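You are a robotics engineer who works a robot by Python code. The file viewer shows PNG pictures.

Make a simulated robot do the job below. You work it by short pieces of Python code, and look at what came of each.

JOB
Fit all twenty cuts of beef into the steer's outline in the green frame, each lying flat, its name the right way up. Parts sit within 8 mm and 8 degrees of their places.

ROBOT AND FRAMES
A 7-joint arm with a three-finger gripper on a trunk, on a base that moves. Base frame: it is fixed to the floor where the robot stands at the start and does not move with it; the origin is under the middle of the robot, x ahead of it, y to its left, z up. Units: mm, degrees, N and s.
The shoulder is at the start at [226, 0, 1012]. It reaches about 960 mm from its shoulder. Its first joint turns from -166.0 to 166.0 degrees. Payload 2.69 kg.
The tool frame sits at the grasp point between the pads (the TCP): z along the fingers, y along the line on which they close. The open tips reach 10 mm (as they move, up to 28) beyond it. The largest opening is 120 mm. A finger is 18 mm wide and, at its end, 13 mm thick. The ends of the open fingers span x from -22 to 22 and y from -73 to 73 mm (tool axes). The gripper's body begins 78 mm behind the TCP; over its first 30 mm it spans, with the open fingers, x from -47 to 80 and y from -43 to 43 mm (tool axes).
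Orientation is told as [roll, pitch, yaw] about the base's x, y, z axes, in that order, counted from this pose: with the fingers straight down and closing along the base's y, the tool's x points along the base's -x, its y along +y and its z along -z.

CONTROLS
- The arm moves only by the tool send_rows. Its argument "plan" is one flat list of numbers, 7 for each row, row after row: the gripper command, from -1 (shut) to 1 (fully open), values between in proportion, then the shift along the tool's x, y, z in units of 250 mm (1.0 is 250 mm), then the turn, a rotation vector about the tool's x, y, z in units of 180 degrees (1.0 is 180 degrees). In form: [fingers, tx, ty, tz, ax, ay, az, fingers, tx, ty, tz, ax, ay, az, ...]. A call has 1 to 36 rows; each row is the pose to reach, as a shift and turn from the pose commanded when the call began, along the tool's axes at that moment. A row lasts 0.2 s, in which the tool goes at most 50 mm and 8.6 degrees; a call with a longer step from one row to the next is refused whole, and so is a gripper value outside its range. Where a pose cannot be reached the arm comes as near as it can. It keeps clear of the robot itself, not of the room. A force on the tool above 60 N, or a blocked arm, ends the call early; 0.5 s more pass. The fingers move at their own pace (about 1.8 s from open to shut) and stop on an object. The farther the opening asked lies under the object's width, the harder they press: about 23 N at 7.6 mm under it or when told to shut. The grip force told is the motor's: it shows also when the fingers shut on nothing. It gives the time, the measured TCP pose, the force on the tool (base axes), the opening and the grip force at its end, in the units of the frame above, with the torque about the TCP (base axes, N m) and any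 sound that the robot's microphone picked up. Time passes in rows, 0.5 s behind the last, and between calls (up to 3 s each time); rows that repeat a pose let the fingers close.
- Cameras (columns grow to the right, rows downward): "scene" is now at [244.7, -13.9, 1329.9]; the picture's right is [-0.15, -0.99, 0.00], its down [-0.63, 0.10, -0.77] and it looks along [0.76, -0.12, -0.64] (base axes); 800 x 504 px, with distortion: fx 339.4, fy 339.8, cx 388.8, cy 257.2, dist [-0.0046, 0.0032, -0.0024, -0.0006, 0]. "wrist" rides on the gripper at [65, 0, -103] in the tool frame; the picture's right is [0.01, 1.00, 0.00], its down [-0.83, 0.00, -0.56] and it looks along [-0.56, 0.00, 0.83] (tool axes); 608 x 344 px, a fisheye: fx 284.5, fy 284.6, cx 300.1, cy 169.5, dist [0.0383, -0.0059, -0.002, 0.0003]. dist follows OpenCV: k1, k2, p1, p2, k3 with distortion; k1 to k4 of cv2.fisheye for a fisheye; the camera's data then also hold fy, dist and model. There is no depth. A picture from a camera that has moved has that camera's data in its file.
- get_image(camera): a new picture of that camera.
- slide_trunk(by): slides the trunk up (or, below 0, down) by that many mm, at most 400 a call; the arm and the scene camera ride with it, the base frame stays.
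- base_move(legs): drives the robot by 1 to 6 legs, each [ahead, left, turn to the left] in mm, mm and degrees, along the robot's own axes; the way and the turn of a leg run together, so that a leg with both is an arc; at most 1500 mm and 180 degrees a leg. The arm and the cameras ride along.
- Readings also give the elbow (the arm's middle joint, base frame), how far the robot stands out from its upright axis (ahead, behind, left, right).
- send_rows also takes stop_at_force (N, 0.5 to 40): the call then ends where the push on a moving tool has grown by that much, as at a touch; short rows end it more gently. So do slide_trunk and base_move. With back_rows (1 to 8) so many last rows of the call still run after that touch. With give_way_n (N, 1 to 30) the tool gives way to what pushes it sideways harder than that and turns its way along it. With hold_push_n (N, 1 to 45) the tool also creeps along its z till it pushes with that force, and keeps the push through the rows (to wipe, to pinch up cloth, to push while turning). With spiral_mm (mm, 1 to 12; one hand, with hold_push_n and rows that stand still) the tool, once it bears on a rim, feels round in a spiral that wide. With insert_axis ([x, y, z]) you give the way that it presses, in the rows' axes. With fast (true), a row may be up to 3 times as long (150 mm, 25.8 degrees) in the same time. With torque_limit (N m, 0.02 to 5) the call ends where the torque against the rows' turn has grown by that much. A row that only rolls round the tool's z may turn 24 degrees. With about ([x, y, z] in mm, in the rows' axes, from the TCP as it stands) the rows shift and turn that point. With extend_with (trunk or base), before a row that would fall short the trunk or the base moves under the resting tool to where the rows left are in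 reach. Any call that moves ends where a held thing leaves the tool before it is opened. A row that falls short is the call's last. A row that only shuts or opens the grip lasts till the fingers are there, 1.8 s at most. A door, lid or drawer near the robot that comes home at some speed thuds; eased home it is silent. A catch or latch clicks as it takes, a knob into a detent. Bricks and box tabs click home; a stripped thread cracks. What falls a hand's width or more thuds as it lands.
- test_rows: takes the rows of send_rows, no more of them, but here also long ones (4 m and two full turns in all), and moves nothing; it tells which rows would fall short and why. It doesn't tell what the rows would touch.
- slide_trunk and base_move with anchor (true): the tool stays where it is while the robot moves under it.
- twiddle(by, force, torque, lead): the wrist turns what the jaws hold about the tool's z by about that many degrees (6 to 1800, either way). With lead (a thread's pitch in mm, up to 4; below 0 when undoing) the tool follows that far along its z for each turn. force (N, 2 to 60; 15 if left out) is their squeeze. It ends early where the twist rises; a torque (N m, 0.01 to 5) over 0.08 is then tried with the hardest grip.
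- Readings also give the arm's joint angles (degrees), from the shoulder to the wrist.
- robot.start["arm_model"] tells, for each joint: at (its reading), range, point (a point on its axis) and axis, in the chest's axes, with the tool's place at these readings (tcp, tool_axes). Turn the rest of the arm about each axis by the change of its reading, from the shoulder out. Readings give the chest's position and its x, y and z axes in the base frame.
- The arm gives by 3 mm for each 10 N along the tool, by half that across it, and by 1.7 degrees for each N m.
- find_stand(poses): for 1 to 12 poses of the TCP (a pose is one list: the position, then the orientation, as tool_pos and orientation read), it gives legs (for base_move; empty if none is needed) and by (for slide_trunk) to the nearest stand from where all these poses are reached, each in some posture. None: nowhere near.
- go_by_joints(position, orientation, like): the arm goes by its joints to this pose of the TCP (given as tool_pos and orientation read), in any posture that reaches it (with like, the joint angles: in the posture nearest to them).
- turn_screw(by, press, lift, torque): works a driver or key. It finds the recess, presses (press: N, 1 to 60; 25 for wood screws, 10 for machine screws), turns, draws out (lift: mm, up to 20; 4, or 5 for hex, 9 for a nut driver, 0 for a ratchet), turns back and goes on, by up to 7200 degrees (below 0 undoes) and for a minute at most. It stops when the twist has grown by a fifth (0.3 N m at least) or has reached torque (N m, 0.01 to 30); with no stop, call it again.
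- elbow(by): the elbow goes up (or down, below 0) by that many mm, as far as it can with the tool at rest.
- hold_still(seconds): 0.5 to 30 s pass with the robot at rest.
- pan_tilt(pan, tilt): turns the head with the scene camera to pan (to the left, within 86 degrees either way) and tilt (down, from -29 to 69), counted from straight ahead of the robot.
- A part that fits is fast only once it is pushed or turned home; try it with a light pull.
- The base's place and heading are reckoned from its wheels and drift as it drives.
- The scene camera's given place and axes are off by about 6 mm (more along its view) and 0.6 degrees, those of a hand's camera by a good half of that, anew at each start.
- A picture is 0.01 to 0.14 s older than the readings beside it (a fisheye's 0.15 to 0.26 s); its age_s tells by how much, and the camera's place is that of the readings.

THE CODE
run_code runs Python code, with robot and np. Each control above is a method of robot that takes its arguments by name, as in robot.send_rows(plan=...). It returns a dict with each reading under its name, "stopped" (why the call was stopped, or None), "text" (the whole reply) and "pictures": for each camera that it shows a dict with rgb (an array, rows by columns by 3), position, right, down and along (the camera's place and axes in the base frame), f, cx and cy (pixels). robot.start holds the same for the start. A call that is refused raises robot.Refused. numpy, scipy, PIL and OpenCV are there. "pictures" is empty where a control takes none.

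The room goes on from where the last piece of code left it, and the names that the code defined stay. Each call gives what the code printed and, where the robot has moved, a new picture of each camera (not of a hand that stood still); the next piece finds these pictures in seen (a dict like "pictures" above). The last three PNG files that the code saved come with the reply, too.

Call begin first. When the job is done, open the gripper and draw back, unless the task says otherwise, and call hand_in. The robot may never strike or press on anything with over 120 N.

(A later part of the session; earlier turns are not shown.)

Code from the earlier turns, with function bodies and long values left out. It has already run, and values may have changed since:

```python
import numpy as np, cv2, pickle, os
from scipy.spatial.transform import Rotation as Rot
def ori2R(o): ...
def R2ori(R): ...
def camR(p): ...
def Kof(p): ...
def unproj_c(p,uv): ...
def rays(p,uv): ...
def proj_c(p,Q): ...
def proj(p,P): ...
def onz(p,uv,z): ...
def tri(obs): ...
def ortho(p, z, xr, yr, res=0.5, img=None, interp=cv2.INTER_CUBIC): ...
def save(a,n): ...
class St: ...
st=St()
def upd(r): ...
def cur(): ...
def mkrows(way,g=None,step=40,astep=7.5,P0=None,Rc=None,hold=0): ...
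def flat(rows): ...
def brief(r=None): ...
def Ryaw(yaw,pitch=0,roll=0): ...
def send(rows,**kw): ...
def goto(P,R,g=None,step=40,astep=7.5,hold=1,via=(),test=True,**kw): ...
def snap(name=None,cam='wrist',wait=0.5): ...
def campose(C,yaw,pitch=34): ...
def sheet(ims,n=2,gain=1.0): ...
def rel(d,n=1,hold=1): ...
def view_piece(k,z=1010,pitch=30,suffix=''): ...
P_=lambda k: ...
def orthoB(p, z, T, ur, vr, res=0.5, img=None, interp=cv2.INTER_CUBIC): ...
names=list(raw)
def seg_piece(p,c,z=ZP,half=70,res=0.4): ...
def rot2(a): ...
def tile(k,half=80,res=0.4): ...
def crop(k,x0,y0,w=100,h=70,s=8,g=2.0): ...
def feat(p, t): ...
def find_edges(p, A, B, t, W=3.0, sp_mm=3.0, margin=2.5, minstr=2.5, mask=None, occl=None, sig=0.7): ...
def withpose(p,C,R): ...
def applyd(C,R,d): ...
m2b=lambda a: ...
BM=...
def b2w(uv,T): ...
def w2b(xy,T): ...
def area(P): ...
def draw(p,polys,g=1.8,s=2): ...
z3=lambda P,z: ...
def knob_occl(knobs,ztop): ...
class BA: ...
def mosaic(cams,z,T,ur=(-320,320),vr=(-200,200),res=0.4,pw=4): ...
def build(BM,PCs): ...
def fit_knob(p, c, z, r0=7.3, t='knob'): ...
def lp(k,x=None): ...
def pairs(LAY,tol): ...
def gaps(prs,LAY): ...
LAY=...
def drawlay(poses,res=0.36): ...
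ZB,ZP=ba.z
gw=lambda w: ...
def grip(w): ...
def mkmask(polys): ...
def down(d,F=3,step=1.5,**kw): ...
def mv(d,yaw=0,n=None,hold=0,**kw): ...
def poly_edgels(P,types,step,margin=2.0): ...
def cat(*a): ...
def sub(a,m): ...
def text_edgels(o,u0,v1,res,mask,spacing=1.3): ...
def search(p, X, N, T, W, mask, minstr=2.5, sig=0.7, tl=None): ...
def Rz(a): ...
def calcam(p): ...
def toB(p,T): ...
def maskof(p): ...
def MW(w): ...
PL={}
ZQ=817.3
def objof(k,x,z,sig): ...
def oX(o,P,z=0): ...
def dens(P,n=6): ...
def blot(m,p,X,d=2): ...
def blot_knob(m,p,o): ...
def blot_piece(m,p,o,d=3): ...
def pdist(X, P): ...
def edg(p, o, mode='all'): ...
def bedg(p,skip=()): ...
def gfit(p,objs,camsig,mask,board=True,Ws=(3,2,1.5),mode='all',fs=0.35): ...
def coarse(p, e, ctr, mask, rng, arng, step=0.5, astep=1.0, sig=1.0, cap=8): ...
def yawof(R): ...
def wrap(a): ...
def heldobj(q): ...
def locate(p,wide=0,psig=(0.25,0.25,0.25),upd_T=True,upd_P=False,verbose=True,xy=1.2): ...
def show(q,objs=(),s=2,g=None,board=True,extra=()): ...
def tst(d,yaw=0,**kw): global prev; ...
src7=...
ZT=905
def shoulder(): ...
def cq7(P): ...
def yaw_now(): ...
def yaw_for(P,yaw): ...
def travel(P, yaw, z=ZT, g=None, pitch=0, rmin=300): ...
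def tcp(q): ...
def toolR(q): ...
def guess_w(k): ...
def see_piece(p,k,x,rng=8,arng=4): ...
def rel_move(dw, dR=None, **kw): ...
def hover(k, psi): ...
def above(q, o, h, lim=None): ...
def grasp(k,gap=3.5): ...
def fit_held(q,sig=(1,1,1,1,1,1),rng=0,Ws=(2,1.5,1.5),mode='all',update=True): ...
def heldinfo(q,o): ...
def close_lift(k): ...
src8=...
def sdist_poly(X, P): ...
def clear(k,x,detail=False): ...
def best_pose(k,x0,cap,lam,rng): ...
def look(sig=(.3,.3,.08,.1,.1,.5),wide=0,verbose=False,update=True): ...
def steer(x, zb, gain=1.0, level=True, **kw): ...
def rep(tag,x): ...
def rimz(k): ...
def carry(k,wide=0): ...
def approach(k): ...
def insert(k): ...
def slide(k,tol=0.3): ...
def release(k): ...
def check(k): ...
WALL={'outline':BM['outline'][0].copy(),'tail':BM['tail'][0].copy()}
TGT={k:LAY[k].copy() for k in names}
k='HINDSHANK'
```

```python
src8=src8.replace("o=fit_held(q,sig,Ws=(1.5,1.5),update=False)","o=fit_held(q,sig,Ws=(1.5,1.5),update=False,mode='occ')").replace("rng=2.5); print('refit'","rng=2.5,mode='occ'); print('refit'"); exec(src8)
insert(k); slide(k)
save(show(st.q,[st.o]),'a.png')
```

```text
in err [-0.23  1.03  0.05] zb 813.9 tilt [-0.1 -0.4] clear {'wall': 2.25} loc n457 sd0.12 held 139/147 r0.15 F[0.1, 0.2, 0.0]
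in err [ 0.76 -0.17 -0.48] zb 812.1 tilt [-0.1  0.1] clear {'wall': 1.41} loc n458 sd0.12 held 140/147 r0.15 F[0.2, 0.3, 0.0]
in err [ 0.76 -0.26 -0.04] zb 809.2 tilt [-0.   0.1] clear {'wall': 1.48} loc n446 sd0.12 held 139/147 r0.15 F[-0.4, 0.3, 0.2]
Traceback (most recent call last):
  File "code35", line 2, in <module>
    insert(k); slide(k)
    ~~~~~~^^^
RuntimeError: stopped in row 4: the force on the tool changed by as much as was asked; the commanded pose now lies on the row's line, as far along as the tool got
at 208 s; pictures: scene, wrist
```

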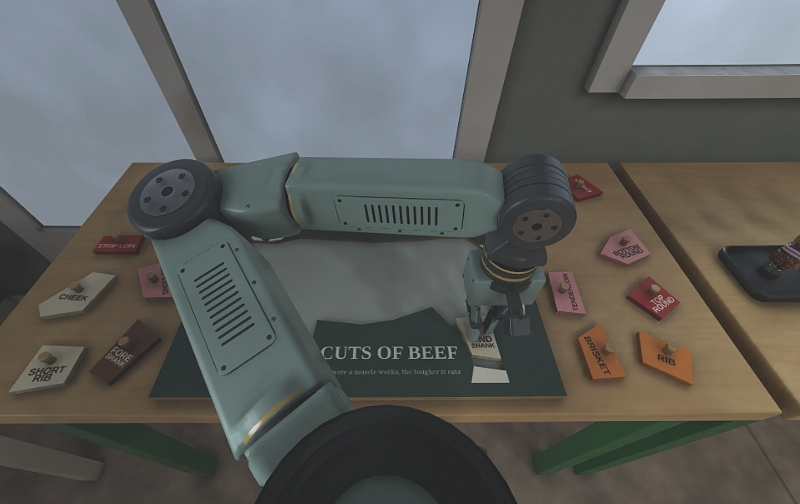

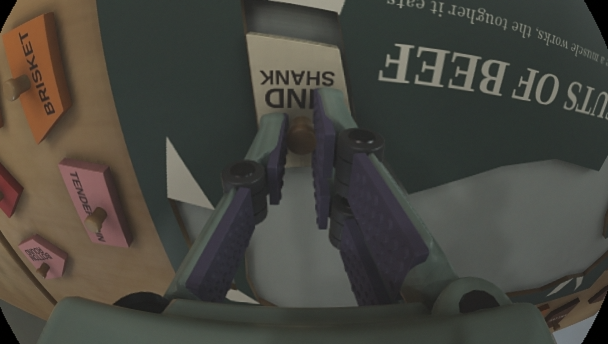

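```python
ZQ=819.0
steer(st.ins,ZQ-10+1.3); look(); rep('up',st.ins)
slide(k); save(show(st.q,[st.o]),'a.png')
```

```text
up err [-0.15 -0.36 -0.05] zb 810.7 tilt [-0.1  0.1] clear {'wall': 1.94} loc n460 sd0.12 held 140/147 r0.17 F[0.5, 0.3, -0.2]
slide err [-1.    1.59 -0.22] zb 809.5 tilt [0.3 0.1] clear {'wall': 0.14} loc n476 sd0.12 held 139/147 r0.17 F[0.4, -1.9, 0.5]
slide err [ 0.02 -0.    0.04] zb 809.4 tilt [-0.1  0.1] clear {'wall': 0.66} loc n482 sd0.12 held 137/147 r0.16 F[0.4, 0.4, 0.1]
at 213 s; pictures: scene, wrist, a.png
```

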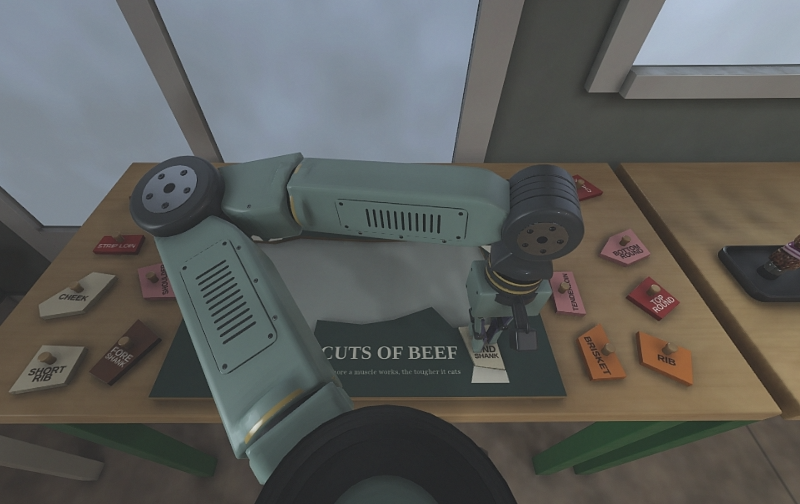

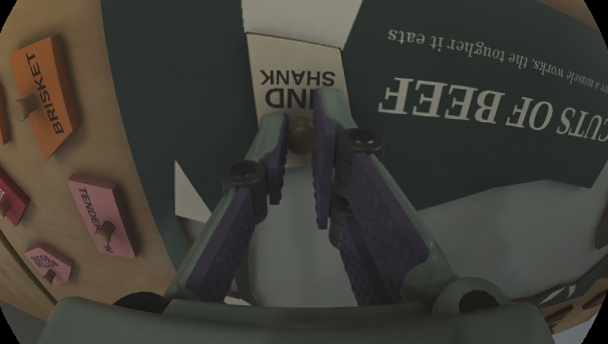

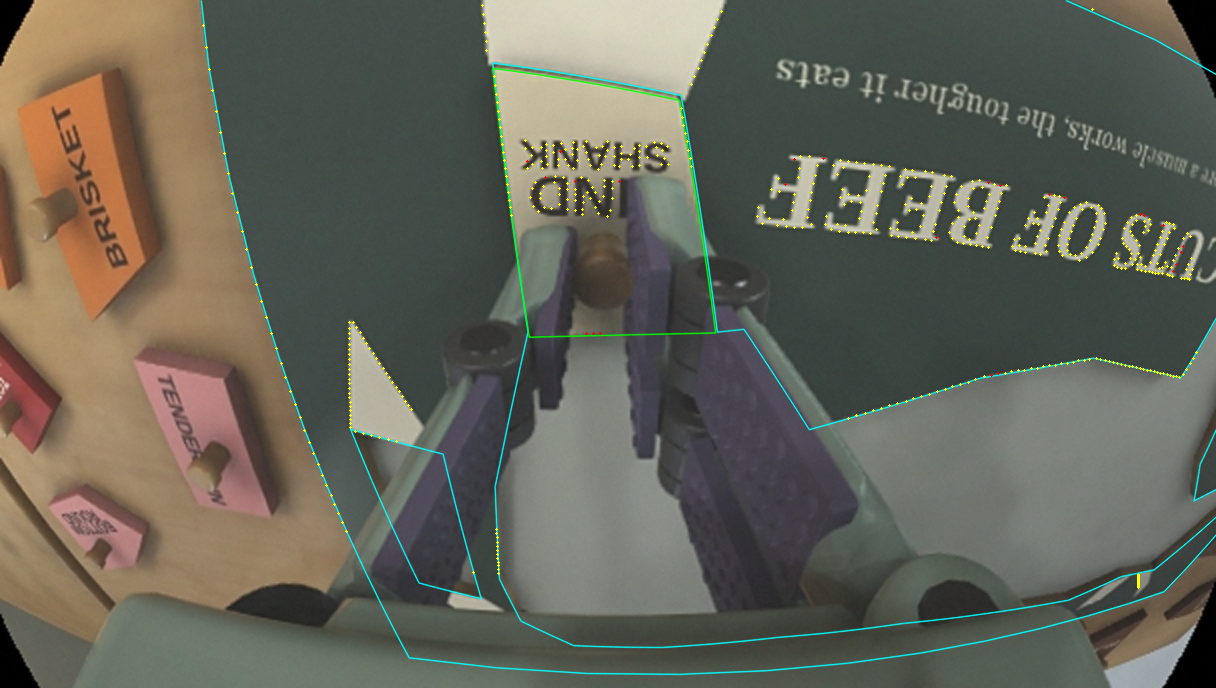

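```python
q=release(k); save(show(q,q['objs']),'a.png')
save(sheet([np.clip(orthoB(q,ZB,(0,0,90),(130,230),(-150,-40),0.15)*2.2,0,255)],1),'b.png')
```

```text
down! err [ 0.1  -0.25 -0.01] zb 809.2 tilt [-0.1  0. ] clear {'wall': 0.46} loc n484 sd0.12 held 139/146 r0.16 F[-0.6, 0.0, -1.2]
shifted on release [-0.5  0.   1.5]
loc n 616 res 0.10 d [-0.51  0.17 -0.25 -0.01  0.    0.05] sd [0.13 0.14 0.09 0.02] pieces [('HINDSH', 195, [0.3, 0.1, -1.2])]
HINDSHANK placed: off nominal [-0.14 -0.19  0.32] free fit z 818.38 tilt [-0.1  1.2] sd [0.38 0.52 0.85] n 212 {'wall': 0.42}
at 219 s; pictures: scene, wrist, a.png, b.png
```

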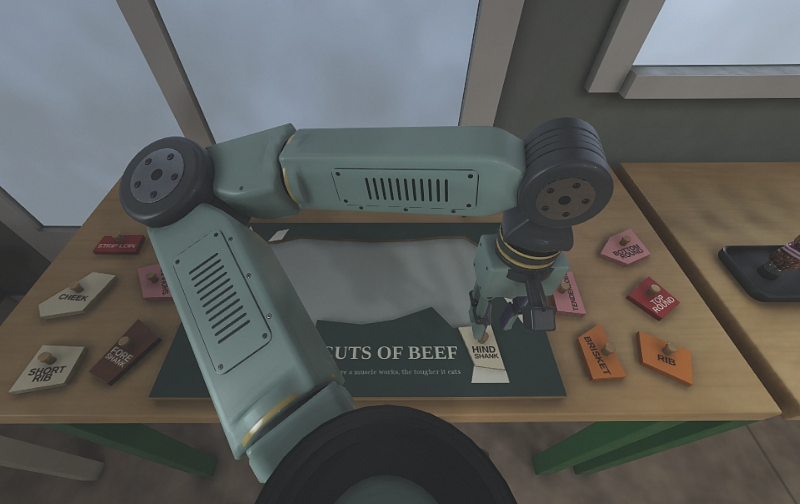

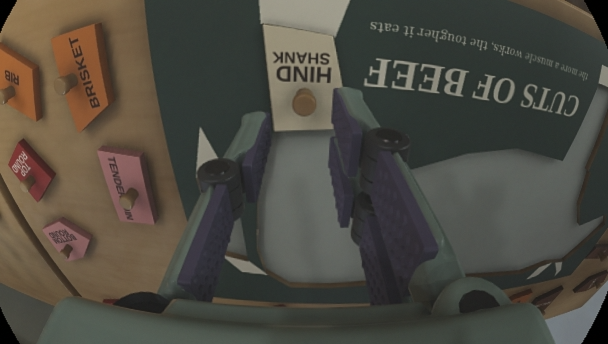

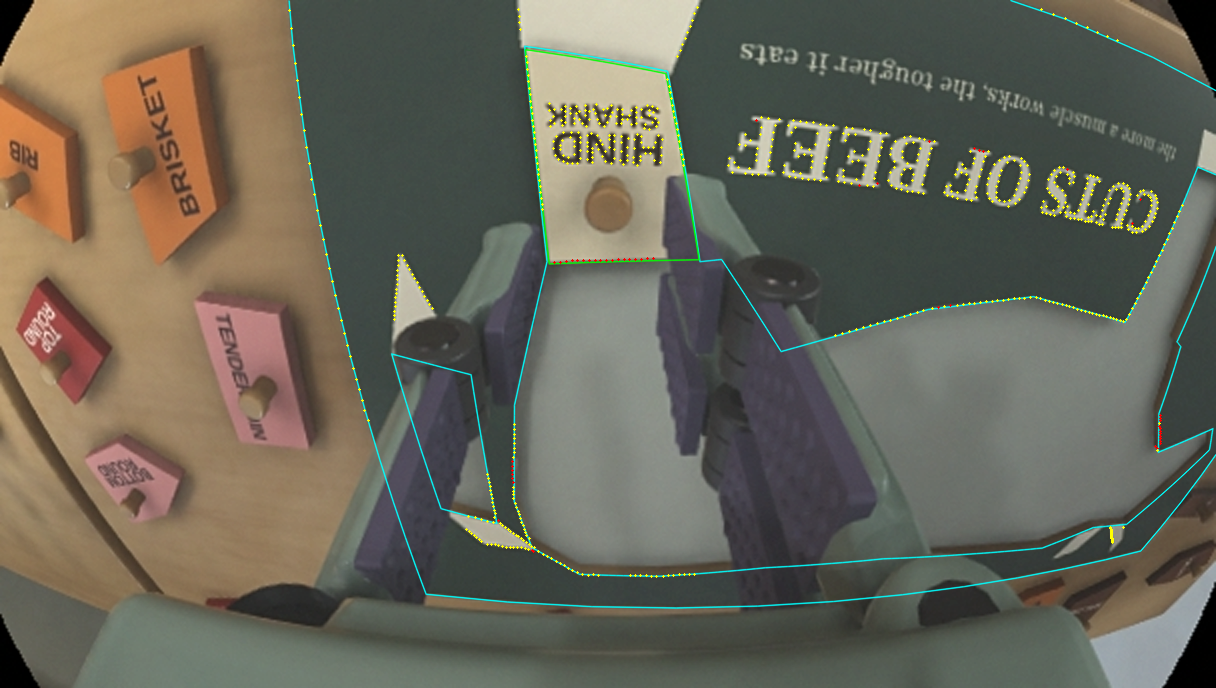

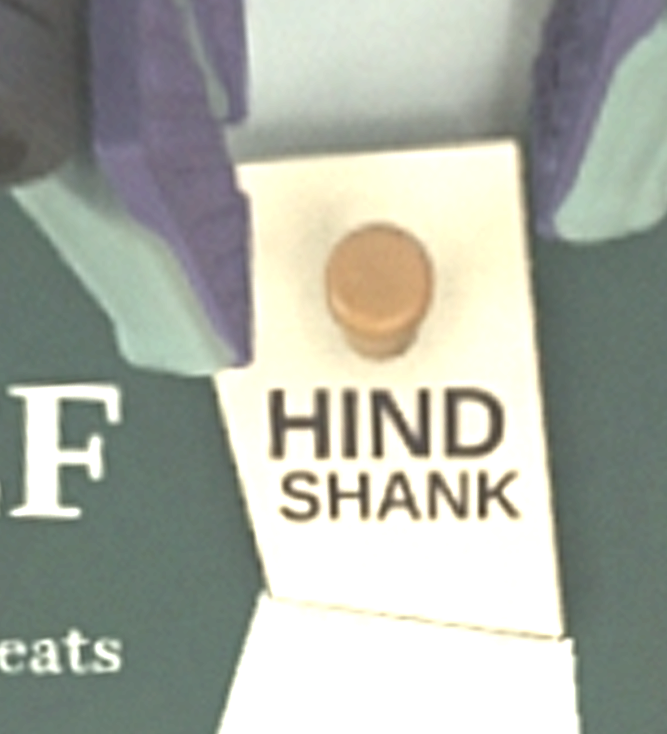

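```python
ZQ=818.8; FL=809.1
src9 = r'''
def vert(zb,F=2.5,step=1.0):
    return rel_move([0,0,zb-st.zb],step=step,stop_at_force=F)
def cycle(x,zb,up=7):
    # correct on the way up, come down straight
    q,o=st.q,st.o; dR=Rz(x[2])@o['R'].T
    if np.degrees(np.linalg.norm(o['R'][:2,2]))<0.35: dR=Rz(yawof(dR))
    T=tcp(q); new=np.array([x[0],x[1],zb+10])+dR@(T-o['t']); M=Rz(st.T[2]-90); P,R=cur()
    d=M@(new-T); rv=R.T@Rot.from_matrix(M@dR@M.T).as_rotvec()/np.pi
    rows=[[st.g,*(R.T@(d+[0,0,h])/250),*rv] for h in (up,up,up*.7,up*.45,up*.25,up*.1,0)]
    return upd(robot.send_rows(plan=flat(rows),stop_at_force=3))
def approach(k):
    rim=rimz(k)+0.3; x=st.ins; need=min(max(0.42,0.6*clear(k,x)),1.15)
    for h in (14,8):
        r=steer(x,rim+h,step=6 if h>10 else 2,stop_at_force=3); look()
        if r['stopped']: rep('hit',x); raise RuntimeError(r['stopped'])
    for i in range(9):
        r=cycle(x,rim+1.3,up=7); look(); rep('hover',x)
        if r['stopped']: raise RuntimeError(r['stopped'])
        if clear(k,st.x)>=need and st.zb<rim+2.6 and np.degrees(np.linalg.norm(st.o['R'][:2,2]))<0.6: return
    raise RuntimeError('no convergence')
def insert(k):
    x=st.ins
    for zb in (ZB-2.0,FL+0.9):
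        r=vert(zb); look(); rep('in'+('!' if r['stopped'] else ''),x)
        if r['stopped'] and st.zb>FL+0.8: raise RuntimeError(r['stopped'])
def slide(k,tol=0.3):
    x=st.goal
    e=np.linalg.norm(st.x[:2]-x[:2])
    if e>4:
        r=steer(x+(st.x-x)*2.0/e,FL+1.0,step=1.5,stop_at_force=2.5); look(); rep('slide',x)
    for i in range(5):
        e=st.x-x
        if np.hypot(e[0],e[1])<tol and abs(e[2])<0.3: break
        r=steer(x,FL+0.6,step=1.0,stop_at_force=2.5,level=False); look(); rep('slide'+('!' if r['stopped'] else ''),x)
def release(k):
    for i in range(3):
        if st.zb<FL+0.35: break
        r=vert(FL-0.2,2,0.4); look(); rep('down'+('!' if r['stopped'] else ''),st.goal)
        if r['stopped']: break
    if st.zb>FL+1.0: raise RuntimeError('not down')
    PL[k]=st.x.copy(); st.held=None; grip(18); grip(26)
    r=rel_move([0,0,24],step=6,stop_at_force=4)
    if r['stopped']: raise RuntimeError(r['stopped'])
    grip(30); rel_move([0,0,16]); return check(k)
def check(k):
    p=snap(); q=locate(p,verbose=False,psig=(.6,.6,.6)); o=[o for o in q['objs'] if o['k']==k][0]
    if o['n']<0.6*o['nvis']:
        o=objof(k,PL[k],ZQ,[2]*6); d,sc=coarse(q,edg(q,o,'packed'),o['t'],q['mask'],4,3,step=0.5,astep=0.75); print('shifted on release',d,sc); PL[k]=PL[k]+d
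    q=locate(p,psig=(.6,.6,.6),upd_P=True,upd_T=False)
    o=objof(k,PL[k],ZQ,[2,2,1.5,1.5,1.5,2]); o['mode']='packed'; _,(o,)=gfit(q,[o],[0]*6,q['mask'],board=False,Ws=(1.5,1.5))
    print(k,'placed: off nominal',(PL[k]-LAY[k]).round(2),'free fit z %.2f tilt %s sd %s n %d/%d'%(o['t'][2],np.degrees(o['R'][:2,2]).round(1),o['sd'][2:5].round(2),o['n'],o['nvis']),clear(k,PL[k],True))
    st.q=q; pickle.dump(PL,open('PL.pk','wb')); return q
def pick(k,psi=0):
    hover(k,psi); grasp(k); close_lift(k); st.pickimg=show(st.q,[st.o],board=False,s=1)
def place(k,wide=0):
    carry(k,wide); approach(k); insert(k); slide(k); q=release(k)
    save(show(q,q['objs']),'a.png')
'''
open('lib9.py','w').write(src9); exec(src9)
def offset_poly(P,d):
    e=np.roll(P,-1,0)-P; n=np.c_[e[:,1],-e[:,0]]/np.linalg.norm(e,axis=1)[:,None]; m=np.roll(n,1,0)
    return P+d*(n+m)/(1+(n*m).sum(1))[:,None]
for k in ('BOTTOMROUND','HINDSHANK','BRISKET','FORESHANK','SKIRT','FLANK','OXTAIL'): print(k,offset_poly(lp(k),0.75).round(1).tolist())
print(WALL['outline'].round(1).tolist(),WALL['tail'].round(1).tolist())
pick('BOTTOMROUND'); save(st.pickimg,'b.png')
```

```text
BOTTOMROUND [[165.8, 2.3], [115.3, -26.3], [146.2, -66.0], [207.9, -61.3], [223.3, 6.9]]
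HINDSHANK [[207.9, -61.3], [153.7, -65.2], [170.4, -129.8], [214.6, -136.3]]
BRISKET [[-139.4, -39.5], [-73.3, -50.6], [-69.1, 2.3], [-159.5, 11.0]]
FORESHANK [[-124.2, -136.5], [-82.4, -136.4], [-73.4, -50.4], [-133.1, -40.4]]
SKIRT [[60.2, 35.1], [4.8, 35.0], [-0.1, -59.5], [51.9, -50.4]]
FLANK [[115.4, -26.2], [95.5, 35.2], [60.3, 35.2], [51.8, -50.7]]
OXTAIL [[273.9, -17.7], [267.1, 82.1], [238.7, 89.9], [240.7, -8.8]]
[[-178.5, 121.1], [-133.3, 136.6], [-60.2, 130.6], [9.5, 125.5], [86.4, 127.7], [148.0, 135.4], [194.7, 135.5], [220.9, 110.2], [227.8, 70.8], [223.3, 6.7], [208.0, -61.5], [214.6, -136.3], [170.3, -129.7], [153.3, -63.9], [145.6, -65.3], [115.1, -26.2], [54.6, -49.6], [0.3, -59.8], [-73.5, -50.9], [-82.2, -136.4], [-124.3, -136.4], [-133.0, -41.9], [-139.9, -38.8], [-159.5, 10.8], [-192.2, 46.1], [-254.0, 28.4], [-273.9, 50.6], [-225.6, 125.5]] [[238.5, 90.2], [267.3, 81.2], [274.0, -17.6], [240.7, -8.8]]
BOTTOMROUND hover n 325 / 327 res 0.14 score 0.98 moved [0.9 1.1 0.2] q7 84.9 elb [841.4, -348.5, 1073.0]
pre-close off [0.2 0.2 0.5] 269
w 13.6 gf 23.0 F [0.7, 0.4, -0.3]
in hand [ 0.25  1.04 31.2 ] tilt [-0.41  0.36] n 276/301 res 0.16 sd [0.04 0.03 0.11 0.17 0.25 0.06]
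in hand [ 0.28  1.05 31.11] tilt [-0.69 -0.02] n 255/301 res 0.16 sd [0.04 0.03 0.2  0.3  0.52 0.07]
at 231 s; pictures: scene, wrist, b.png
```

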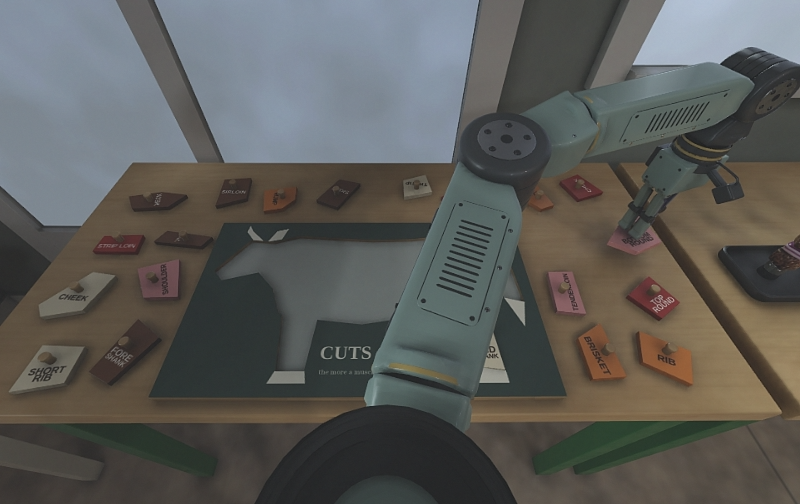

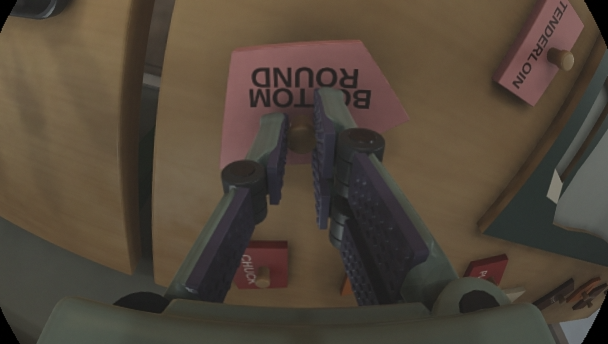

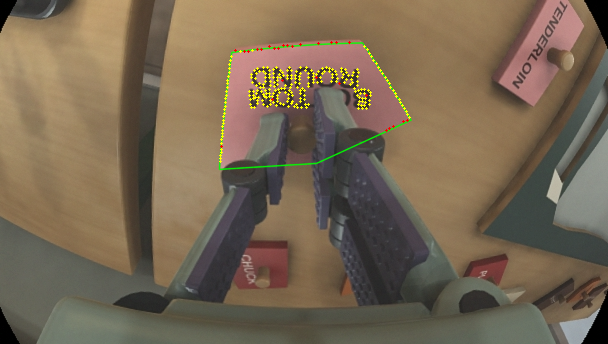

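```python
src7=src7.replace("o=fit_held(q,(2,2,.3,.3,.3,3),rng=3)","o=fit_held(q,(2,2,.2,.12,.12,3),rng=3,mode='occ')").replace("o=fit_held(q,(1,1,.7,1.5,1.5,2),rng=1.5)","o=fit_held(q,(1,1,.15,.2,.2,2),rng=0,mode='occ')").replace("board=False,Ws=(2,1.5,1.5)); o['score']","board=False,Ws=(2,1.5,1.5),mode='occ'); o['score']")
exec(src7)
Wl=WALL['outline']; Wl[13]=(153.7,-65.3); Wl[14]=(146.2,-66.0); Wl[16]=(52.2,-50.5); Wl[21]=(-133.0,-40.6); Wl[22]=(-139.5,-39.5)
k='BOTTOMROUND'
q=st.q; o=heldobj(q); Rc=camR(q); st.held['R']=Rc.T@Rz(yawof(o['R'])); o=fit_held(q,(1,1,.15,.15,.15,2),mode='occ'); print(heldinfo(q,o))
place(k)
```

```text
in hand [ 0.26  1.06 31.06] tilt [-0.32  0.18] n 252/273 res 0.16 sd [0.04 0.03 0.09 0.13 0.14 0.07]
goal [174.1 -22.2  -0.4] ins [-0.9  3.6  0.3] {'wall': 2.2, 'HINDSHANK': 5.16}
loc n 313 res 0.10 d [ 0.32 -0.96  0.77 -0.06  0.01 -0.07] sd [0.19 0.14 0.15 0.02] pieces []
high err [-2.48  3.18 -0.32] zb 852.5 tilt [-0.1  0.5] clear {'wall': 2.33} loc n313 sd0.19 held 249/271 r0.15 F[0.9, -0.7, -0.6]
hover err [-0.46  0.98  0.15] zb 820.7 tilt [-0.2  0. ] clear {'wall': 2.37} loc n239 sd0.17 held 252/272 r0.13 F[-0.6, 0.2, -0.6]
in err [0.38 1.4  0.16] zb 812.9 tilt [-0.2  0. ] clear {'wall': 2.02} loc n240 sd0.16 held 254/273 r0.13 F[-0.6, -0.5, -0.4]
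in err [-0.3   0.47  0.15] zb 811.2 tilt [-0.3  0.1] clear {'wall': 2.18, 'HINDSHANK': 5.59} loc n240 sd0.17 held 255/273 r0.14 F[-0.2, -0.2, -0.7]
slide err [-0.22  2.11  0.09] zb 809.8 tilt [-0.   0.1] clear {'wall': 1.32, 'HINDSHANK': 3.66} loc n234 sd0.17 held 254/273 r0.11 F[0.1, 0.3, 0.7]
slide err [-1.05 -0.07  0.1 ] zb 809.5 tilt [-0.1  0. ] clear {'wall': -0.09, 'HINDSHANK': 1.56} loc n219 sd0.17 held 254/273 r0.11 F[-0.3, -1.1, -1.4]
slide err [-0.04  0.94  0.06] zb 809.4 tilt [-0.1  0. ] clear {'wall': 1.05, 'HINDSHANK': 2.47} loc n227 sd0.17 held 254/270 r0.14 F[0.8, -0.1, -0.5]
slide err [-0.04 -0.05  0.08] zb 810.3 tilt [-0.1  0. ] clear {'wall': 0.58, 'HINDSHANK': 1.5} loc n227 sd0.17 held 258/272 r0.12 F[-0.4, 0.5, -0.2]
down! err [0.46 0.01 0.02] zb 809.1 tilt [-0.2  0.1] clear {'wall': 0.36, 'HINDSHANK': 1.48} loc n218 sd0.17 held 254/270 r0.12 F[0.2, -0.2, 0.2]
loc n 343 res 0.10 d [ 0.15 -0.12  0.75  0.01 -0.1   0.02] sd [0.2  0.13 0.11 0.02] pieces [('HINDSH', 41, [0.1, -0.5, 0.1])]
BOTTOMROUND placed: off nominal [ 0.43  0.22 -0.07] free fit z 818.69 tilt [-0.6  0.9] sd [0.22 0.46 0.41] n 333/334 {'wall': 0.37, 'HINDSHANK': 1.65}
at 256 s; pictures: scene, wrist, a.png
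```

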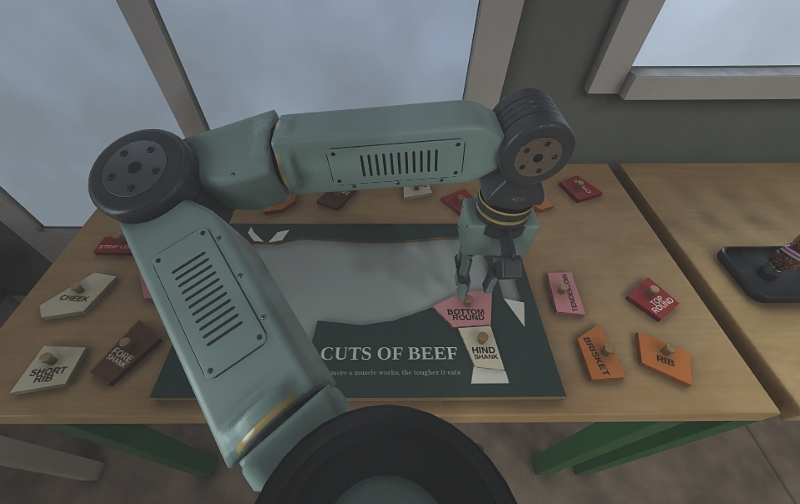

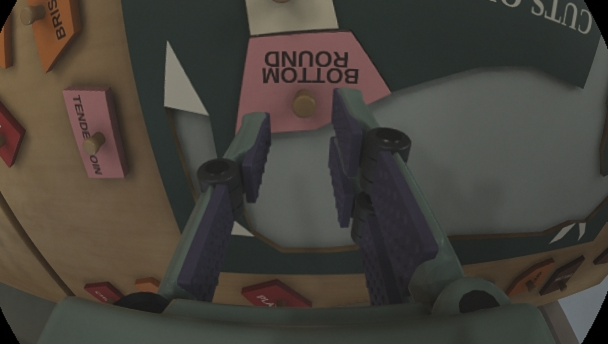

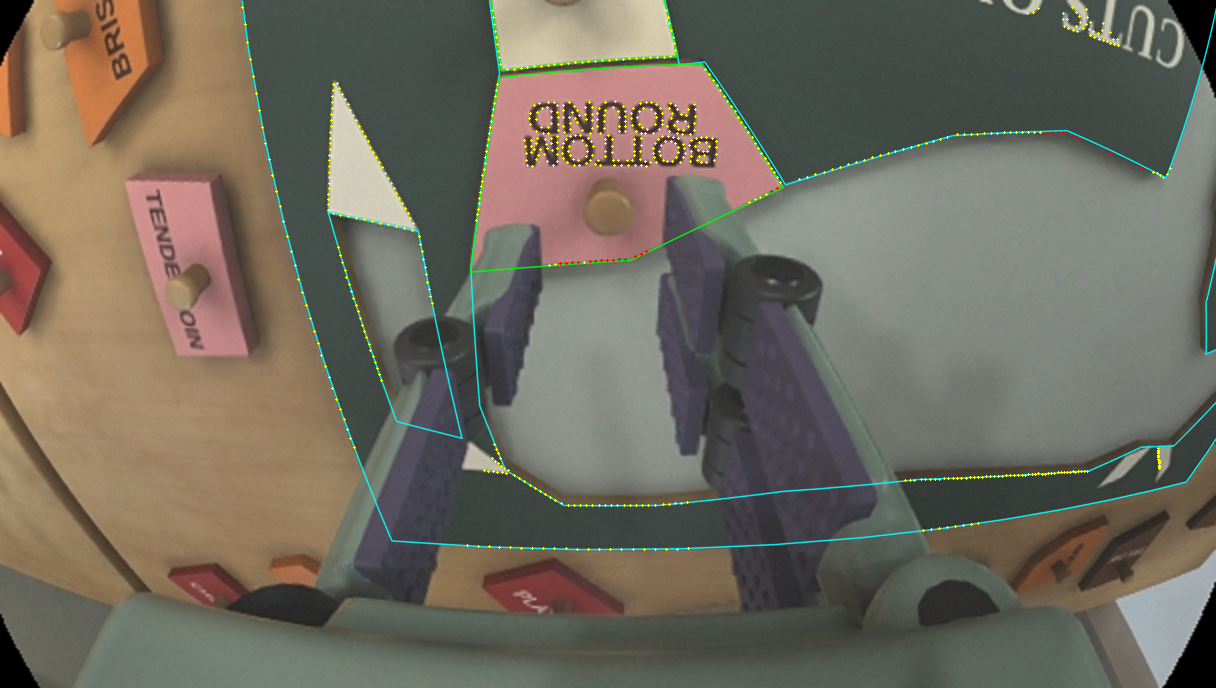

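```python
q0=locate(snap(),verbose=False,upd_T=False); T0_=tcp(q0); cmd=np.zeros(3); R00=camR(q0)
def stp(d,**kw):
    global cmd
    # shifts along the tool's own axes, so that no reading noise enters
    v=np.array([-d[1],-d[0],-d[2]],float); r=upd(robot.send_rows(plan=[st.g,*(v/250),0,0,0],**kw)); cmd=cmd+d
    q=locate(snap(),verbose=False,upd_T=False); print(cmd.round(2),'err',(tcp(q)-T0_-cmd).round(2),'rot',np.degrees(Rot.from_matrix(camR(q)@R00.T).as_rotvec()).round(2),r['joint angles'])
print(toolR(q0).round(3))
for i in range(8): stp([.3,0,0])
for i in range(8): stp([-.3,0,0])
for i in range(6): stp([0,0,-.4])
for i in range(4): stp([0,0,-2])
for i in range(3): stp([0,0,-2],stop_at_force=2.5)
for i in range(2): stp([0,0,5])
```

```text
[[-0.005 -1.    -0.008]
 [-1.     0.005  0.006]
 [-0.006  0.008 -1.   ]]
[0.3 0.  0. ] err [-0.31 -0.    0.01] rot [ 0. -0. -0.] [-44.2, 101.4, 73.1, 131.0, 70.6, 95.3, 90.7]
[0.6 0.  0. ] err [-0.66 -0.02 -1.  ] rot [ 0.01 -0.04 -0.01] [-44.2, 101.4, 73.3, 131.0, 70.8, 95.2, 90.6]
[0.9 0.  0. ] err [-1.55 -0.59 -1.03] rot [-0.   -0.05 -0.  ] [-44.4, 101.4, 73.2, 131.3, 70.7, 95.2, 90.6]
[1.2 0.  0. ] err [-1.87 -0.59 -1.01] rot [-0.   -0.05 -0.  ] [-44.3, 101.4, 73.2, 131.2, 70.7, 95.2, 90.6]
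[1.5 0.  0. ] err [-2.18 -0.59 -1.02] rot [-0.   -0.05 -0.  ] [-44.3, 101.4, 73.2, 131.2, 70.7, 95.2, 90.6]
[1.8 0.  0. ] err [-1.43 -0.58 -2.01] rot [-0.01 -0.04 -0.  ] [-44.1, 101.3, 73.4, 131.2, 70.9, 95.1, 90.5]
[2.1 0.  0. ] err [-1.73 -0.59 -2.01] rot [-0.   -0.04 -0.  ] [-44.1, 101.3, 73.4, 131.2, 70.9, 95.1, 90.5]
[2.4 0.  0. ] err [-1.   -0.55 -2.05] rot [-0.01 -0.03 -0.  ] [-44.0, 101.4, 73.5, 131.1, 70.9, 95.1, 90.4]
[2.1 0.  0. ] err [-0.7  -0.58 -2.05] rot [-0.01 -0.03 -0.  ] [-44.0, 101.4, 73.5, 131.1, 70.9, 95.1, 90.4]
[1.8 0.  0. ] err [-1.39 -0.58 -2.05] rot [-0.01 -0.03 -0.  ] [-44.1, 101.3, 73.4, 131.2, 70.9, 95.1, 90.5]
[1.5 0.  0. ] err [-1.09 -0.56 -2.04] rot [-0.01 -0.02 -0.  ] [-44.1, 101.3, 73.4, 131.2, 70.9, 95.1, 90.5]
[1.2 0.  0. ] err [-0.79 -0.57 -2.04] rot [-0.01 -0.02 -0.  ] [-44.1, 101.3, 73.4, 131.2, 70.9, 95.1, 90.5]
[0.9 0.  0. ] err [-0.49 -0.57 -2.05] rot [-0.02 -0.02 -0.  ] [-44.1, 101.3, 73.4, 131.2, 70.9, 95.1, 90.5]
[0.6 0.  0. ] err [-0.2  -0.57 -2.05] rot [-0.01 -0.03  0.  ] [-44.1, 101.3, 73.4, 131.2, 70.9, 95.1, 90.5]
[0.3 0.  0. ] err [-0.95 -0.56 -2.02] rot [-0.03 -0.05 -0.01] [-44.3, 101.3, 73.4, 131.2, 70.9, 95.1, 90.6]
[-0.  0.  0.] err [-0.65 -0.55 -2.  ] rot [-0.03 -0.05 -0.01] [-44.3, 101.3, 73.4, 131.2, 70.9, 95.1, 90.6]
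[-0.   0.  -0.4] err [-0.66 -0.54 -1.61] rot [-0.03 -0.05 -0.01] [-44.3, 101.3, 73.4, 131.2, 70.9, 95.1, 90.6]
[-0.   0.  -0.8] err [-1.59 -0.56 -1.27] rot [-0.01 -0.03 -0.  ] [-44.5, 101.3, 73.3, 131.3, 70.9, 95.2, 90.7]
[-0.   0.  -1.2] err [-1.54 -0.55 -1.93] rot [-0.01 -0.03 -0.  ] [-44.5, 101.2, 73.5, 131.3, 71.0, 95.1, 90.7]
[-0.   0.  -1.6] err [-1.58 -0.58 -2.47] rot [-0.01 -0.04 -0.  ] [-44.5, 101.1, 73.6, 131.4, 71.2, 95.0, 90.7]
[-0.  0. -2.] err [-1.59 -0.56 -2.06] rot [-0.   -0.04  0.  ] [-44.5, 101.1, 73.6, 131.4, 71.2, 95.0, 90.7]
[-0.   0.  -2.4] err [-1.56 -0.6  -2.69] rot [ 0.   -0.04 -0.01] [-44.5, 101.1, 73.7, 131.5, 71.3, 94.9, 90.6]
[-0.   0.  -4.4] err [-1.51 -0.6  -2.67] rot [-0.02 -0.03 -0.01] [-44.5, 100.9, 74.0, 131.6, 71.6, 94.8, 90.6]
[-0.   0.  -6.4] err [-1.58 -0.63 -2.67] rot [-0.01 -0.05 -0.02] [-44.5, 100.8, 74.3, 131.7, 71.8, 94.7, 90.6]
[-0.   0.  -8.4] err [-0.52 -0.62 -2.69] rot [-0.02 -0.03 -0.01] [-44.3, 100.7, 74.6, 131.7, 72.1, 94.5, 90.4]
[ -0.    0.  -10.4] err [-1.49 -0.64 -2.79] rot [-0.02 -0.01 -0.01] [-44.5, 100.5, 74.9, 132.0, 72.4, 94.4, 90.5]
[ -0.    0.  -12.4] err [-1.47 -0.61 -1.77] rot [-0.03 -0.02 -0.02] [-44.5, 100.5, 75.0, 132.0, 72.5, 94.3, 90.5]
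[ -0.    0.  -14.4] err [-1.5  -0.68 -1.75] rot [-0.01 -0.03 -0.02] [-44.5, 100.3, 75.3, 132.1, 72.8, 94.1, 90.4]
[ -0.    0.  -16.4] err [-1.53 -0.58 -2.3 ] rot [-0.03 -0.05 -0.03] [-44.5, 100.2, 75.6, 132.2, 73.1, 94.0, 90.4]
[ -0.    0.  -11.4] err [-1.6  -0.55 -2.15] rot [-0.01 -0.03 -0.  ] [-44.5, 100.5, 74.9, 132.0, 72.4, 94.3, 90.5]
[-0.   0.  -6.4] err [ 0.1  -0.61 -1.25] rot [-0.01 -0.03 -0.  ] [-44.2, 100.9, 74.1, 131.5, 71.6, 94.7, 90.4]
at 285 s; pictures: scene, wrist
```

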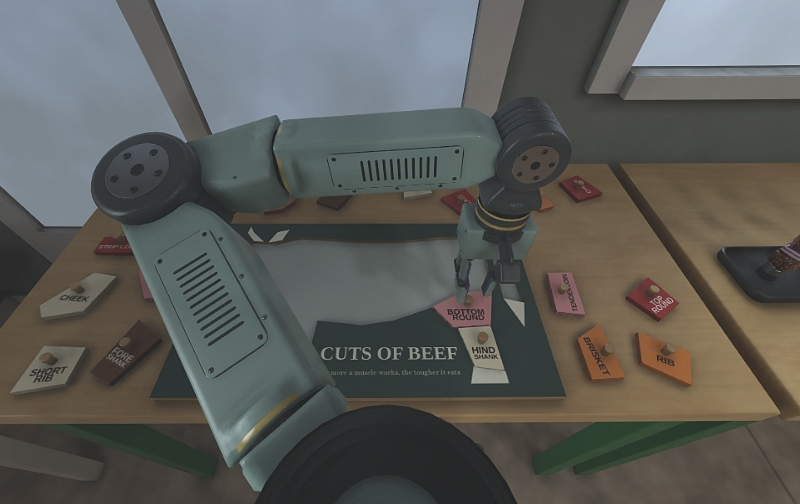

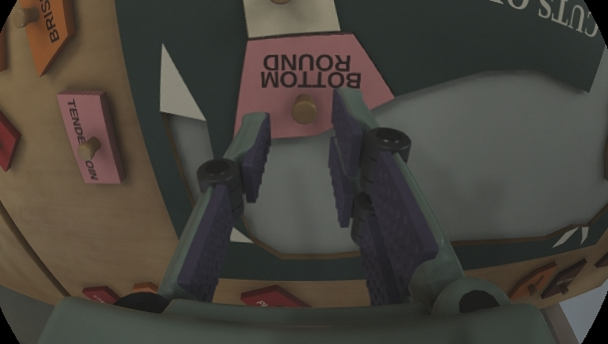

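```python
src10 = r'''
def clear2(k,x,zb):
    # least clearance to what the piece has not yet sunk past
    c=clear(k,x,True); v=[b for a,b in c.items() if zb>(ZB if a=='wall' else ZQ)-0.7]
    return min(v+[6])
def room(k,x):
    # least gap to the places of pieces still to come
    P=lp(k,np.array(x)); X=dens(P,8); g=[6]
    for m in names:
        if m!=k and m not in PL and 'OXTAIL' not in(m,k) and np.hypot(*(LAY[m][:2]-x[:2]))<135:
            Q=lp(m,LAY[m]); g.append(min((-sdist_poly(X,Q)).min(),(-sdist_poly(dens(Q,8),P)).min()))
    return min(g)
def plan(k):
    from scipy.optimize import minimize
    f=lambda d:-min(room(k,LAY[k]+d),1.9)+3*max(0,0.45-clear(k,LAY[k]+d))+0.25*np.sqrt(d[0]**2+d[1]**2+(2*d[2])**2+1e-3)
    s=minimize(f,np.zeros(3),method='Nelder-Mead',options=dict(xatol=0.03,fatol=0.01,initial_simplex=np.vstack([np.zeros(3),np.diag([.4,.4,.2])])))
    st.goal=LAY[k]+s.x; st.ins=best_pose(k,st.goal,2.5,0.03,14)
    print('goal',s.x.round(2),'room %.2f'%room(k,st.goal),'ins',(st.ins-st.goal).round(1),clear(k,st.ins,True))
def carry(k,wide=0):
    plan(k); xy=b2w(st.ins[:2],st.T); travel([*xy,ZT-10],st.T[2]+st.psi+st.ins[2])
    look(wide=wide,verbose=bool(wide)); rep('high',st.ins)
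def tilt(): return np.degrees(np.linalg.norm(st.o['R'][:2,2]))
def approach(k):
    rim=rimz(k)+0.3; x=st.ins
    for h in (14,6):
        r=steer(x,rim+h,step=6 if h>10 else 2,stop_at_force=3); look()
        if r['stopped']: rep('hit',x); raise RuntimeError(r['stopped'])
def insert(k,tries=24,need=None):
    x=st.ins; need=need or min(max(0.35,0.5*clear(k,x)),1.2); hits=0; near=rimz(k)==ZQ
    for i in range(tries):
        if st.zb<ZB-1.0: break
        rim=(ZQ if near and st.zb>ZQ-0.7 else ZB)+0.3
        ok=clear2(k,st.x,st.zb)>=(need if rim>ZB+1 or not near else min(need,0.6)) and tilt()<0.65
        if ok and st.zb<rim+2.6:
            r=vert(rim-2.4 if clear(k,st.x)<1.3 else ZB-2.2,step=1.2); look(); rep('in'+('!' if r['stopped'] else ''),x)
            if r['stopped'] and st.zb>ZB-1.0:
                hits+=1
                if hits>4: raise RuntimeError('keeps touching')
                rel_move([0,0,1.6]); look()
        else:
            r=steer(x,rim+1.3,gain=1,step=1.5,stop_at_force=2.5,level=tilt()>0.4); look()
            if i>2 or r['stopped']: rep('hover'+('!' if r['stopped'] else ''),x)
            if r['stopped']: rel_move([0,0,1.6]); look()
    else: raise RuntimeError('not in')
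    for i in range(3):
        r=vert(FL+0.9); look()
        if st.zb<FL+2: break
        rep('in2'+('!' if r['stopped'] else ''),x); steer(x,st.zb,level=False,stop_at_force=2.5); look()
    else: raise RuntimeError('stuck')
def slide(k):
    x=st.goal; e=np.linalg.norm(st.x[:2]-x[:2]); want=min(room(k,x)-0.35,1.25)
    if e>4:
        r=steer(x+(st.x-x)*2.0/e,FL+1.0,step=1.5,stop_at_force=2.5); look(); rep('slide',x)
    for i in range(7):
        e=st.x-x
        if np.abs(e[:2]).max()<0.75 and abs(e[2])<0.45 and room(k,st.x)>=want-0.05*i and st.zb<FL+1.1: break
        r=steer(x,FL+0.4,step=1.0,stop_at_force=2.5,level=False); look(); rep('slide'+('!' if r['stopped'] else ''),x)
    print('room %.2f'%room(k,st.x))
def release(k):
    if st.zb>FL+1.1:
        r=vert(FL,2,0.5); look(); rep('down'+('!' if r['stopped'] else ''),st.goal)
    if st.zb>FL+1.3: raise RuntimeError('not down')
    PL[k]=st.x.copy(); st.held=None; grip(18); grip(26)
    r=rel_move([0,0,24],step=6,stop_at_force=4)
    if r['stopped']: raise RuntimeError(r['stopped'])
    grip(30); rel_move([0,0,16]); return check(k)
'''
open('lib10.py','w').write(src10); exec(src10)
pick('RUMP'); save(st.pickimg,'b.png'); place('RUMP')
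```

```text
Traceback (most recent call last):
  File "code41", line 70, in <module>
    pick('RUMP'); save(st.pickimg,'b.png'); place('RUMP')
    ~~~~^^^^^^^^
RuntimeError: would fall short: row 23, 24, 25, 26, 27, 28, 29, 30 (row 23: joint 6, 7 at its end (1 is at the shoulder); short by 7.0 mm and 146.0 degrees; another posture of the arm reaches the last pose; with extend_with the robot looks for a place from which the rows are in reach)
at 285 s; pictures: scene, wrist
```

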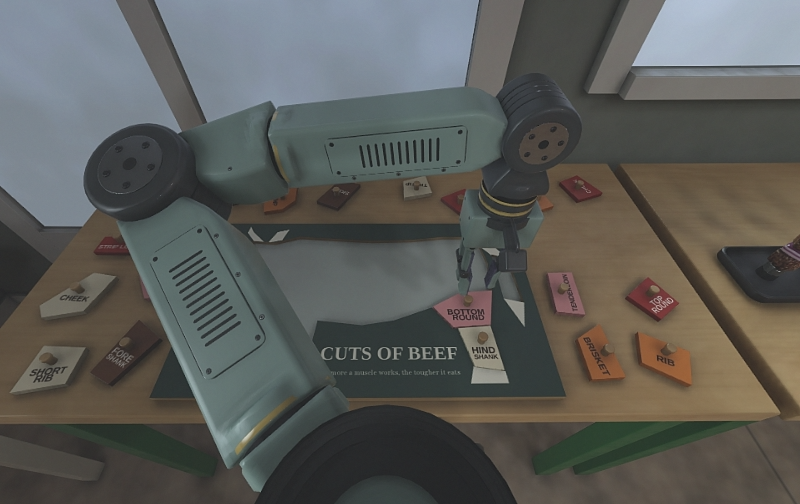

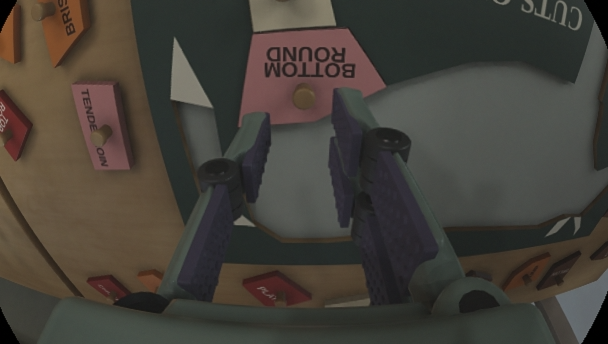

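```python
src7=src7.replace("""    while len(via)>30:
        goto(*via[29],via=via[:29],hold=0,step=49,astep=8.5,g=g); via=via[30:]""","""    while len(via)>20:
        j=min(20,len(via)-3); goto(*via[j-1],via=via[:j-1],hold=0,step=49,astep=8.5,g=g); via=via[j:]""").replace("goto(P,Ryaw(y1,pitch),via=via,hold=2,step=49,astep=8.5,g=g)","goto(P,Ryaw(y1,pitch),via=via if abs(P[2]-via[-1][0][2])>0.5 else via[:-1],hold=2,step=49,astep=8.5,g=g)")
open('lib7.py','w').write(src7); exec(src7)
pick('RUMP'); save(st.pickimg,'b.png'); place('RUMP')
```

```text
RUMP hover n 163 / 163 res 0.11 score 0.85 moved [-1.7 -0.7  0. ] q7 -102.5 elb [769.5, 34.3, 1121.5]
pre-close off [-0.6  0.3 -0.3] 116
w 13.8 gf 22.7 F [0.0, -1.5, -0.2]
in hand [-0.76  0.73 30.49] tilt [ 0.   -0.12] n 98/107 res 0.15 sd [0.08 0.1  0.13 0.12 0.12 0.2 ]
in hand [-0.82  0.66 30.45] tilt [-0.03 -0.11] n 84/107 res 0.19 sd [0.11 0.12 0.14 0.19 0.19 0.29]
goal [0.11 0.16 0.  ] room 1.54 ins [-1.7 -1.9 -0.1] {'wall': 2.51}
high err [ 0.77  0.61 -0.39] zb 854.6 tilt [0.5 0.1] clear {'wall': 1.66} loc n226 sd0.22 held 80/107 r0.19 F[0.3, -0.3, -0.3]
in err [-0.5  -0.3   0.19] zb 814.8 tilt [0.2 0.1] clear {'wall': 2.78} loc n217 sd0.16 held 103/108 r0.10 F[-0.8, 0.3, 0.7]
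in err [-0.5   0.36  0.16] zb 813.7 tilt [0.2 0.1] clear {'wall': 2.13} loc n214 sd0.16 held 103/108 r0.09 F[-0.6, 0.3, -0.5]
slide err [-0.41 -0.89  0.05] zb 810.2 tilt [0.2 0. ] clear {'wall': 1.09} loc n216 sd0.15 held 102/108 r0.10 F[-0.6, -0.7, -0.9]
slide err [-1.53 -0.84 -0.46] zb 809.0 tilt [0.2 0. ] clear {'wall': 1.25} loc n214 sd0.15 held 106/108 r0.10 F[-0.4, 0.1, -1.0]
slide err [ 0.09  0.38 -0.01] zb 810.3 tilt [0.3 0.1] clear {'wall': 0.12} loc n212 sd0.15 held 103/109 r0.10 F[-1.0, -0.2, -0.8]
slide err [ 0.04  0.37 -0.03] zb 809.3 tilt [0.2 0.1] clear {'wall': 0.18} loc n212 sd0.15 held 103/110 r0.12 F[-1.3, -0.5, 1.0]
room 1.59
loc n 233 res 0.06 d [ 0.05 -0.29 -0.19 -0.03  0.06  0.02] sd [0.2  0.21 0.2  0.03] pieces []
RUMP placed: off nominal [ 0.13  0.4  -0.02] free fit z 818.60 tilt [0.3 0.4] sd [0.36 0.49 0.75] n 156/158 {'wall': 0.28}
at 330 s; pictures: scene, wrist, b.png, a.png
```

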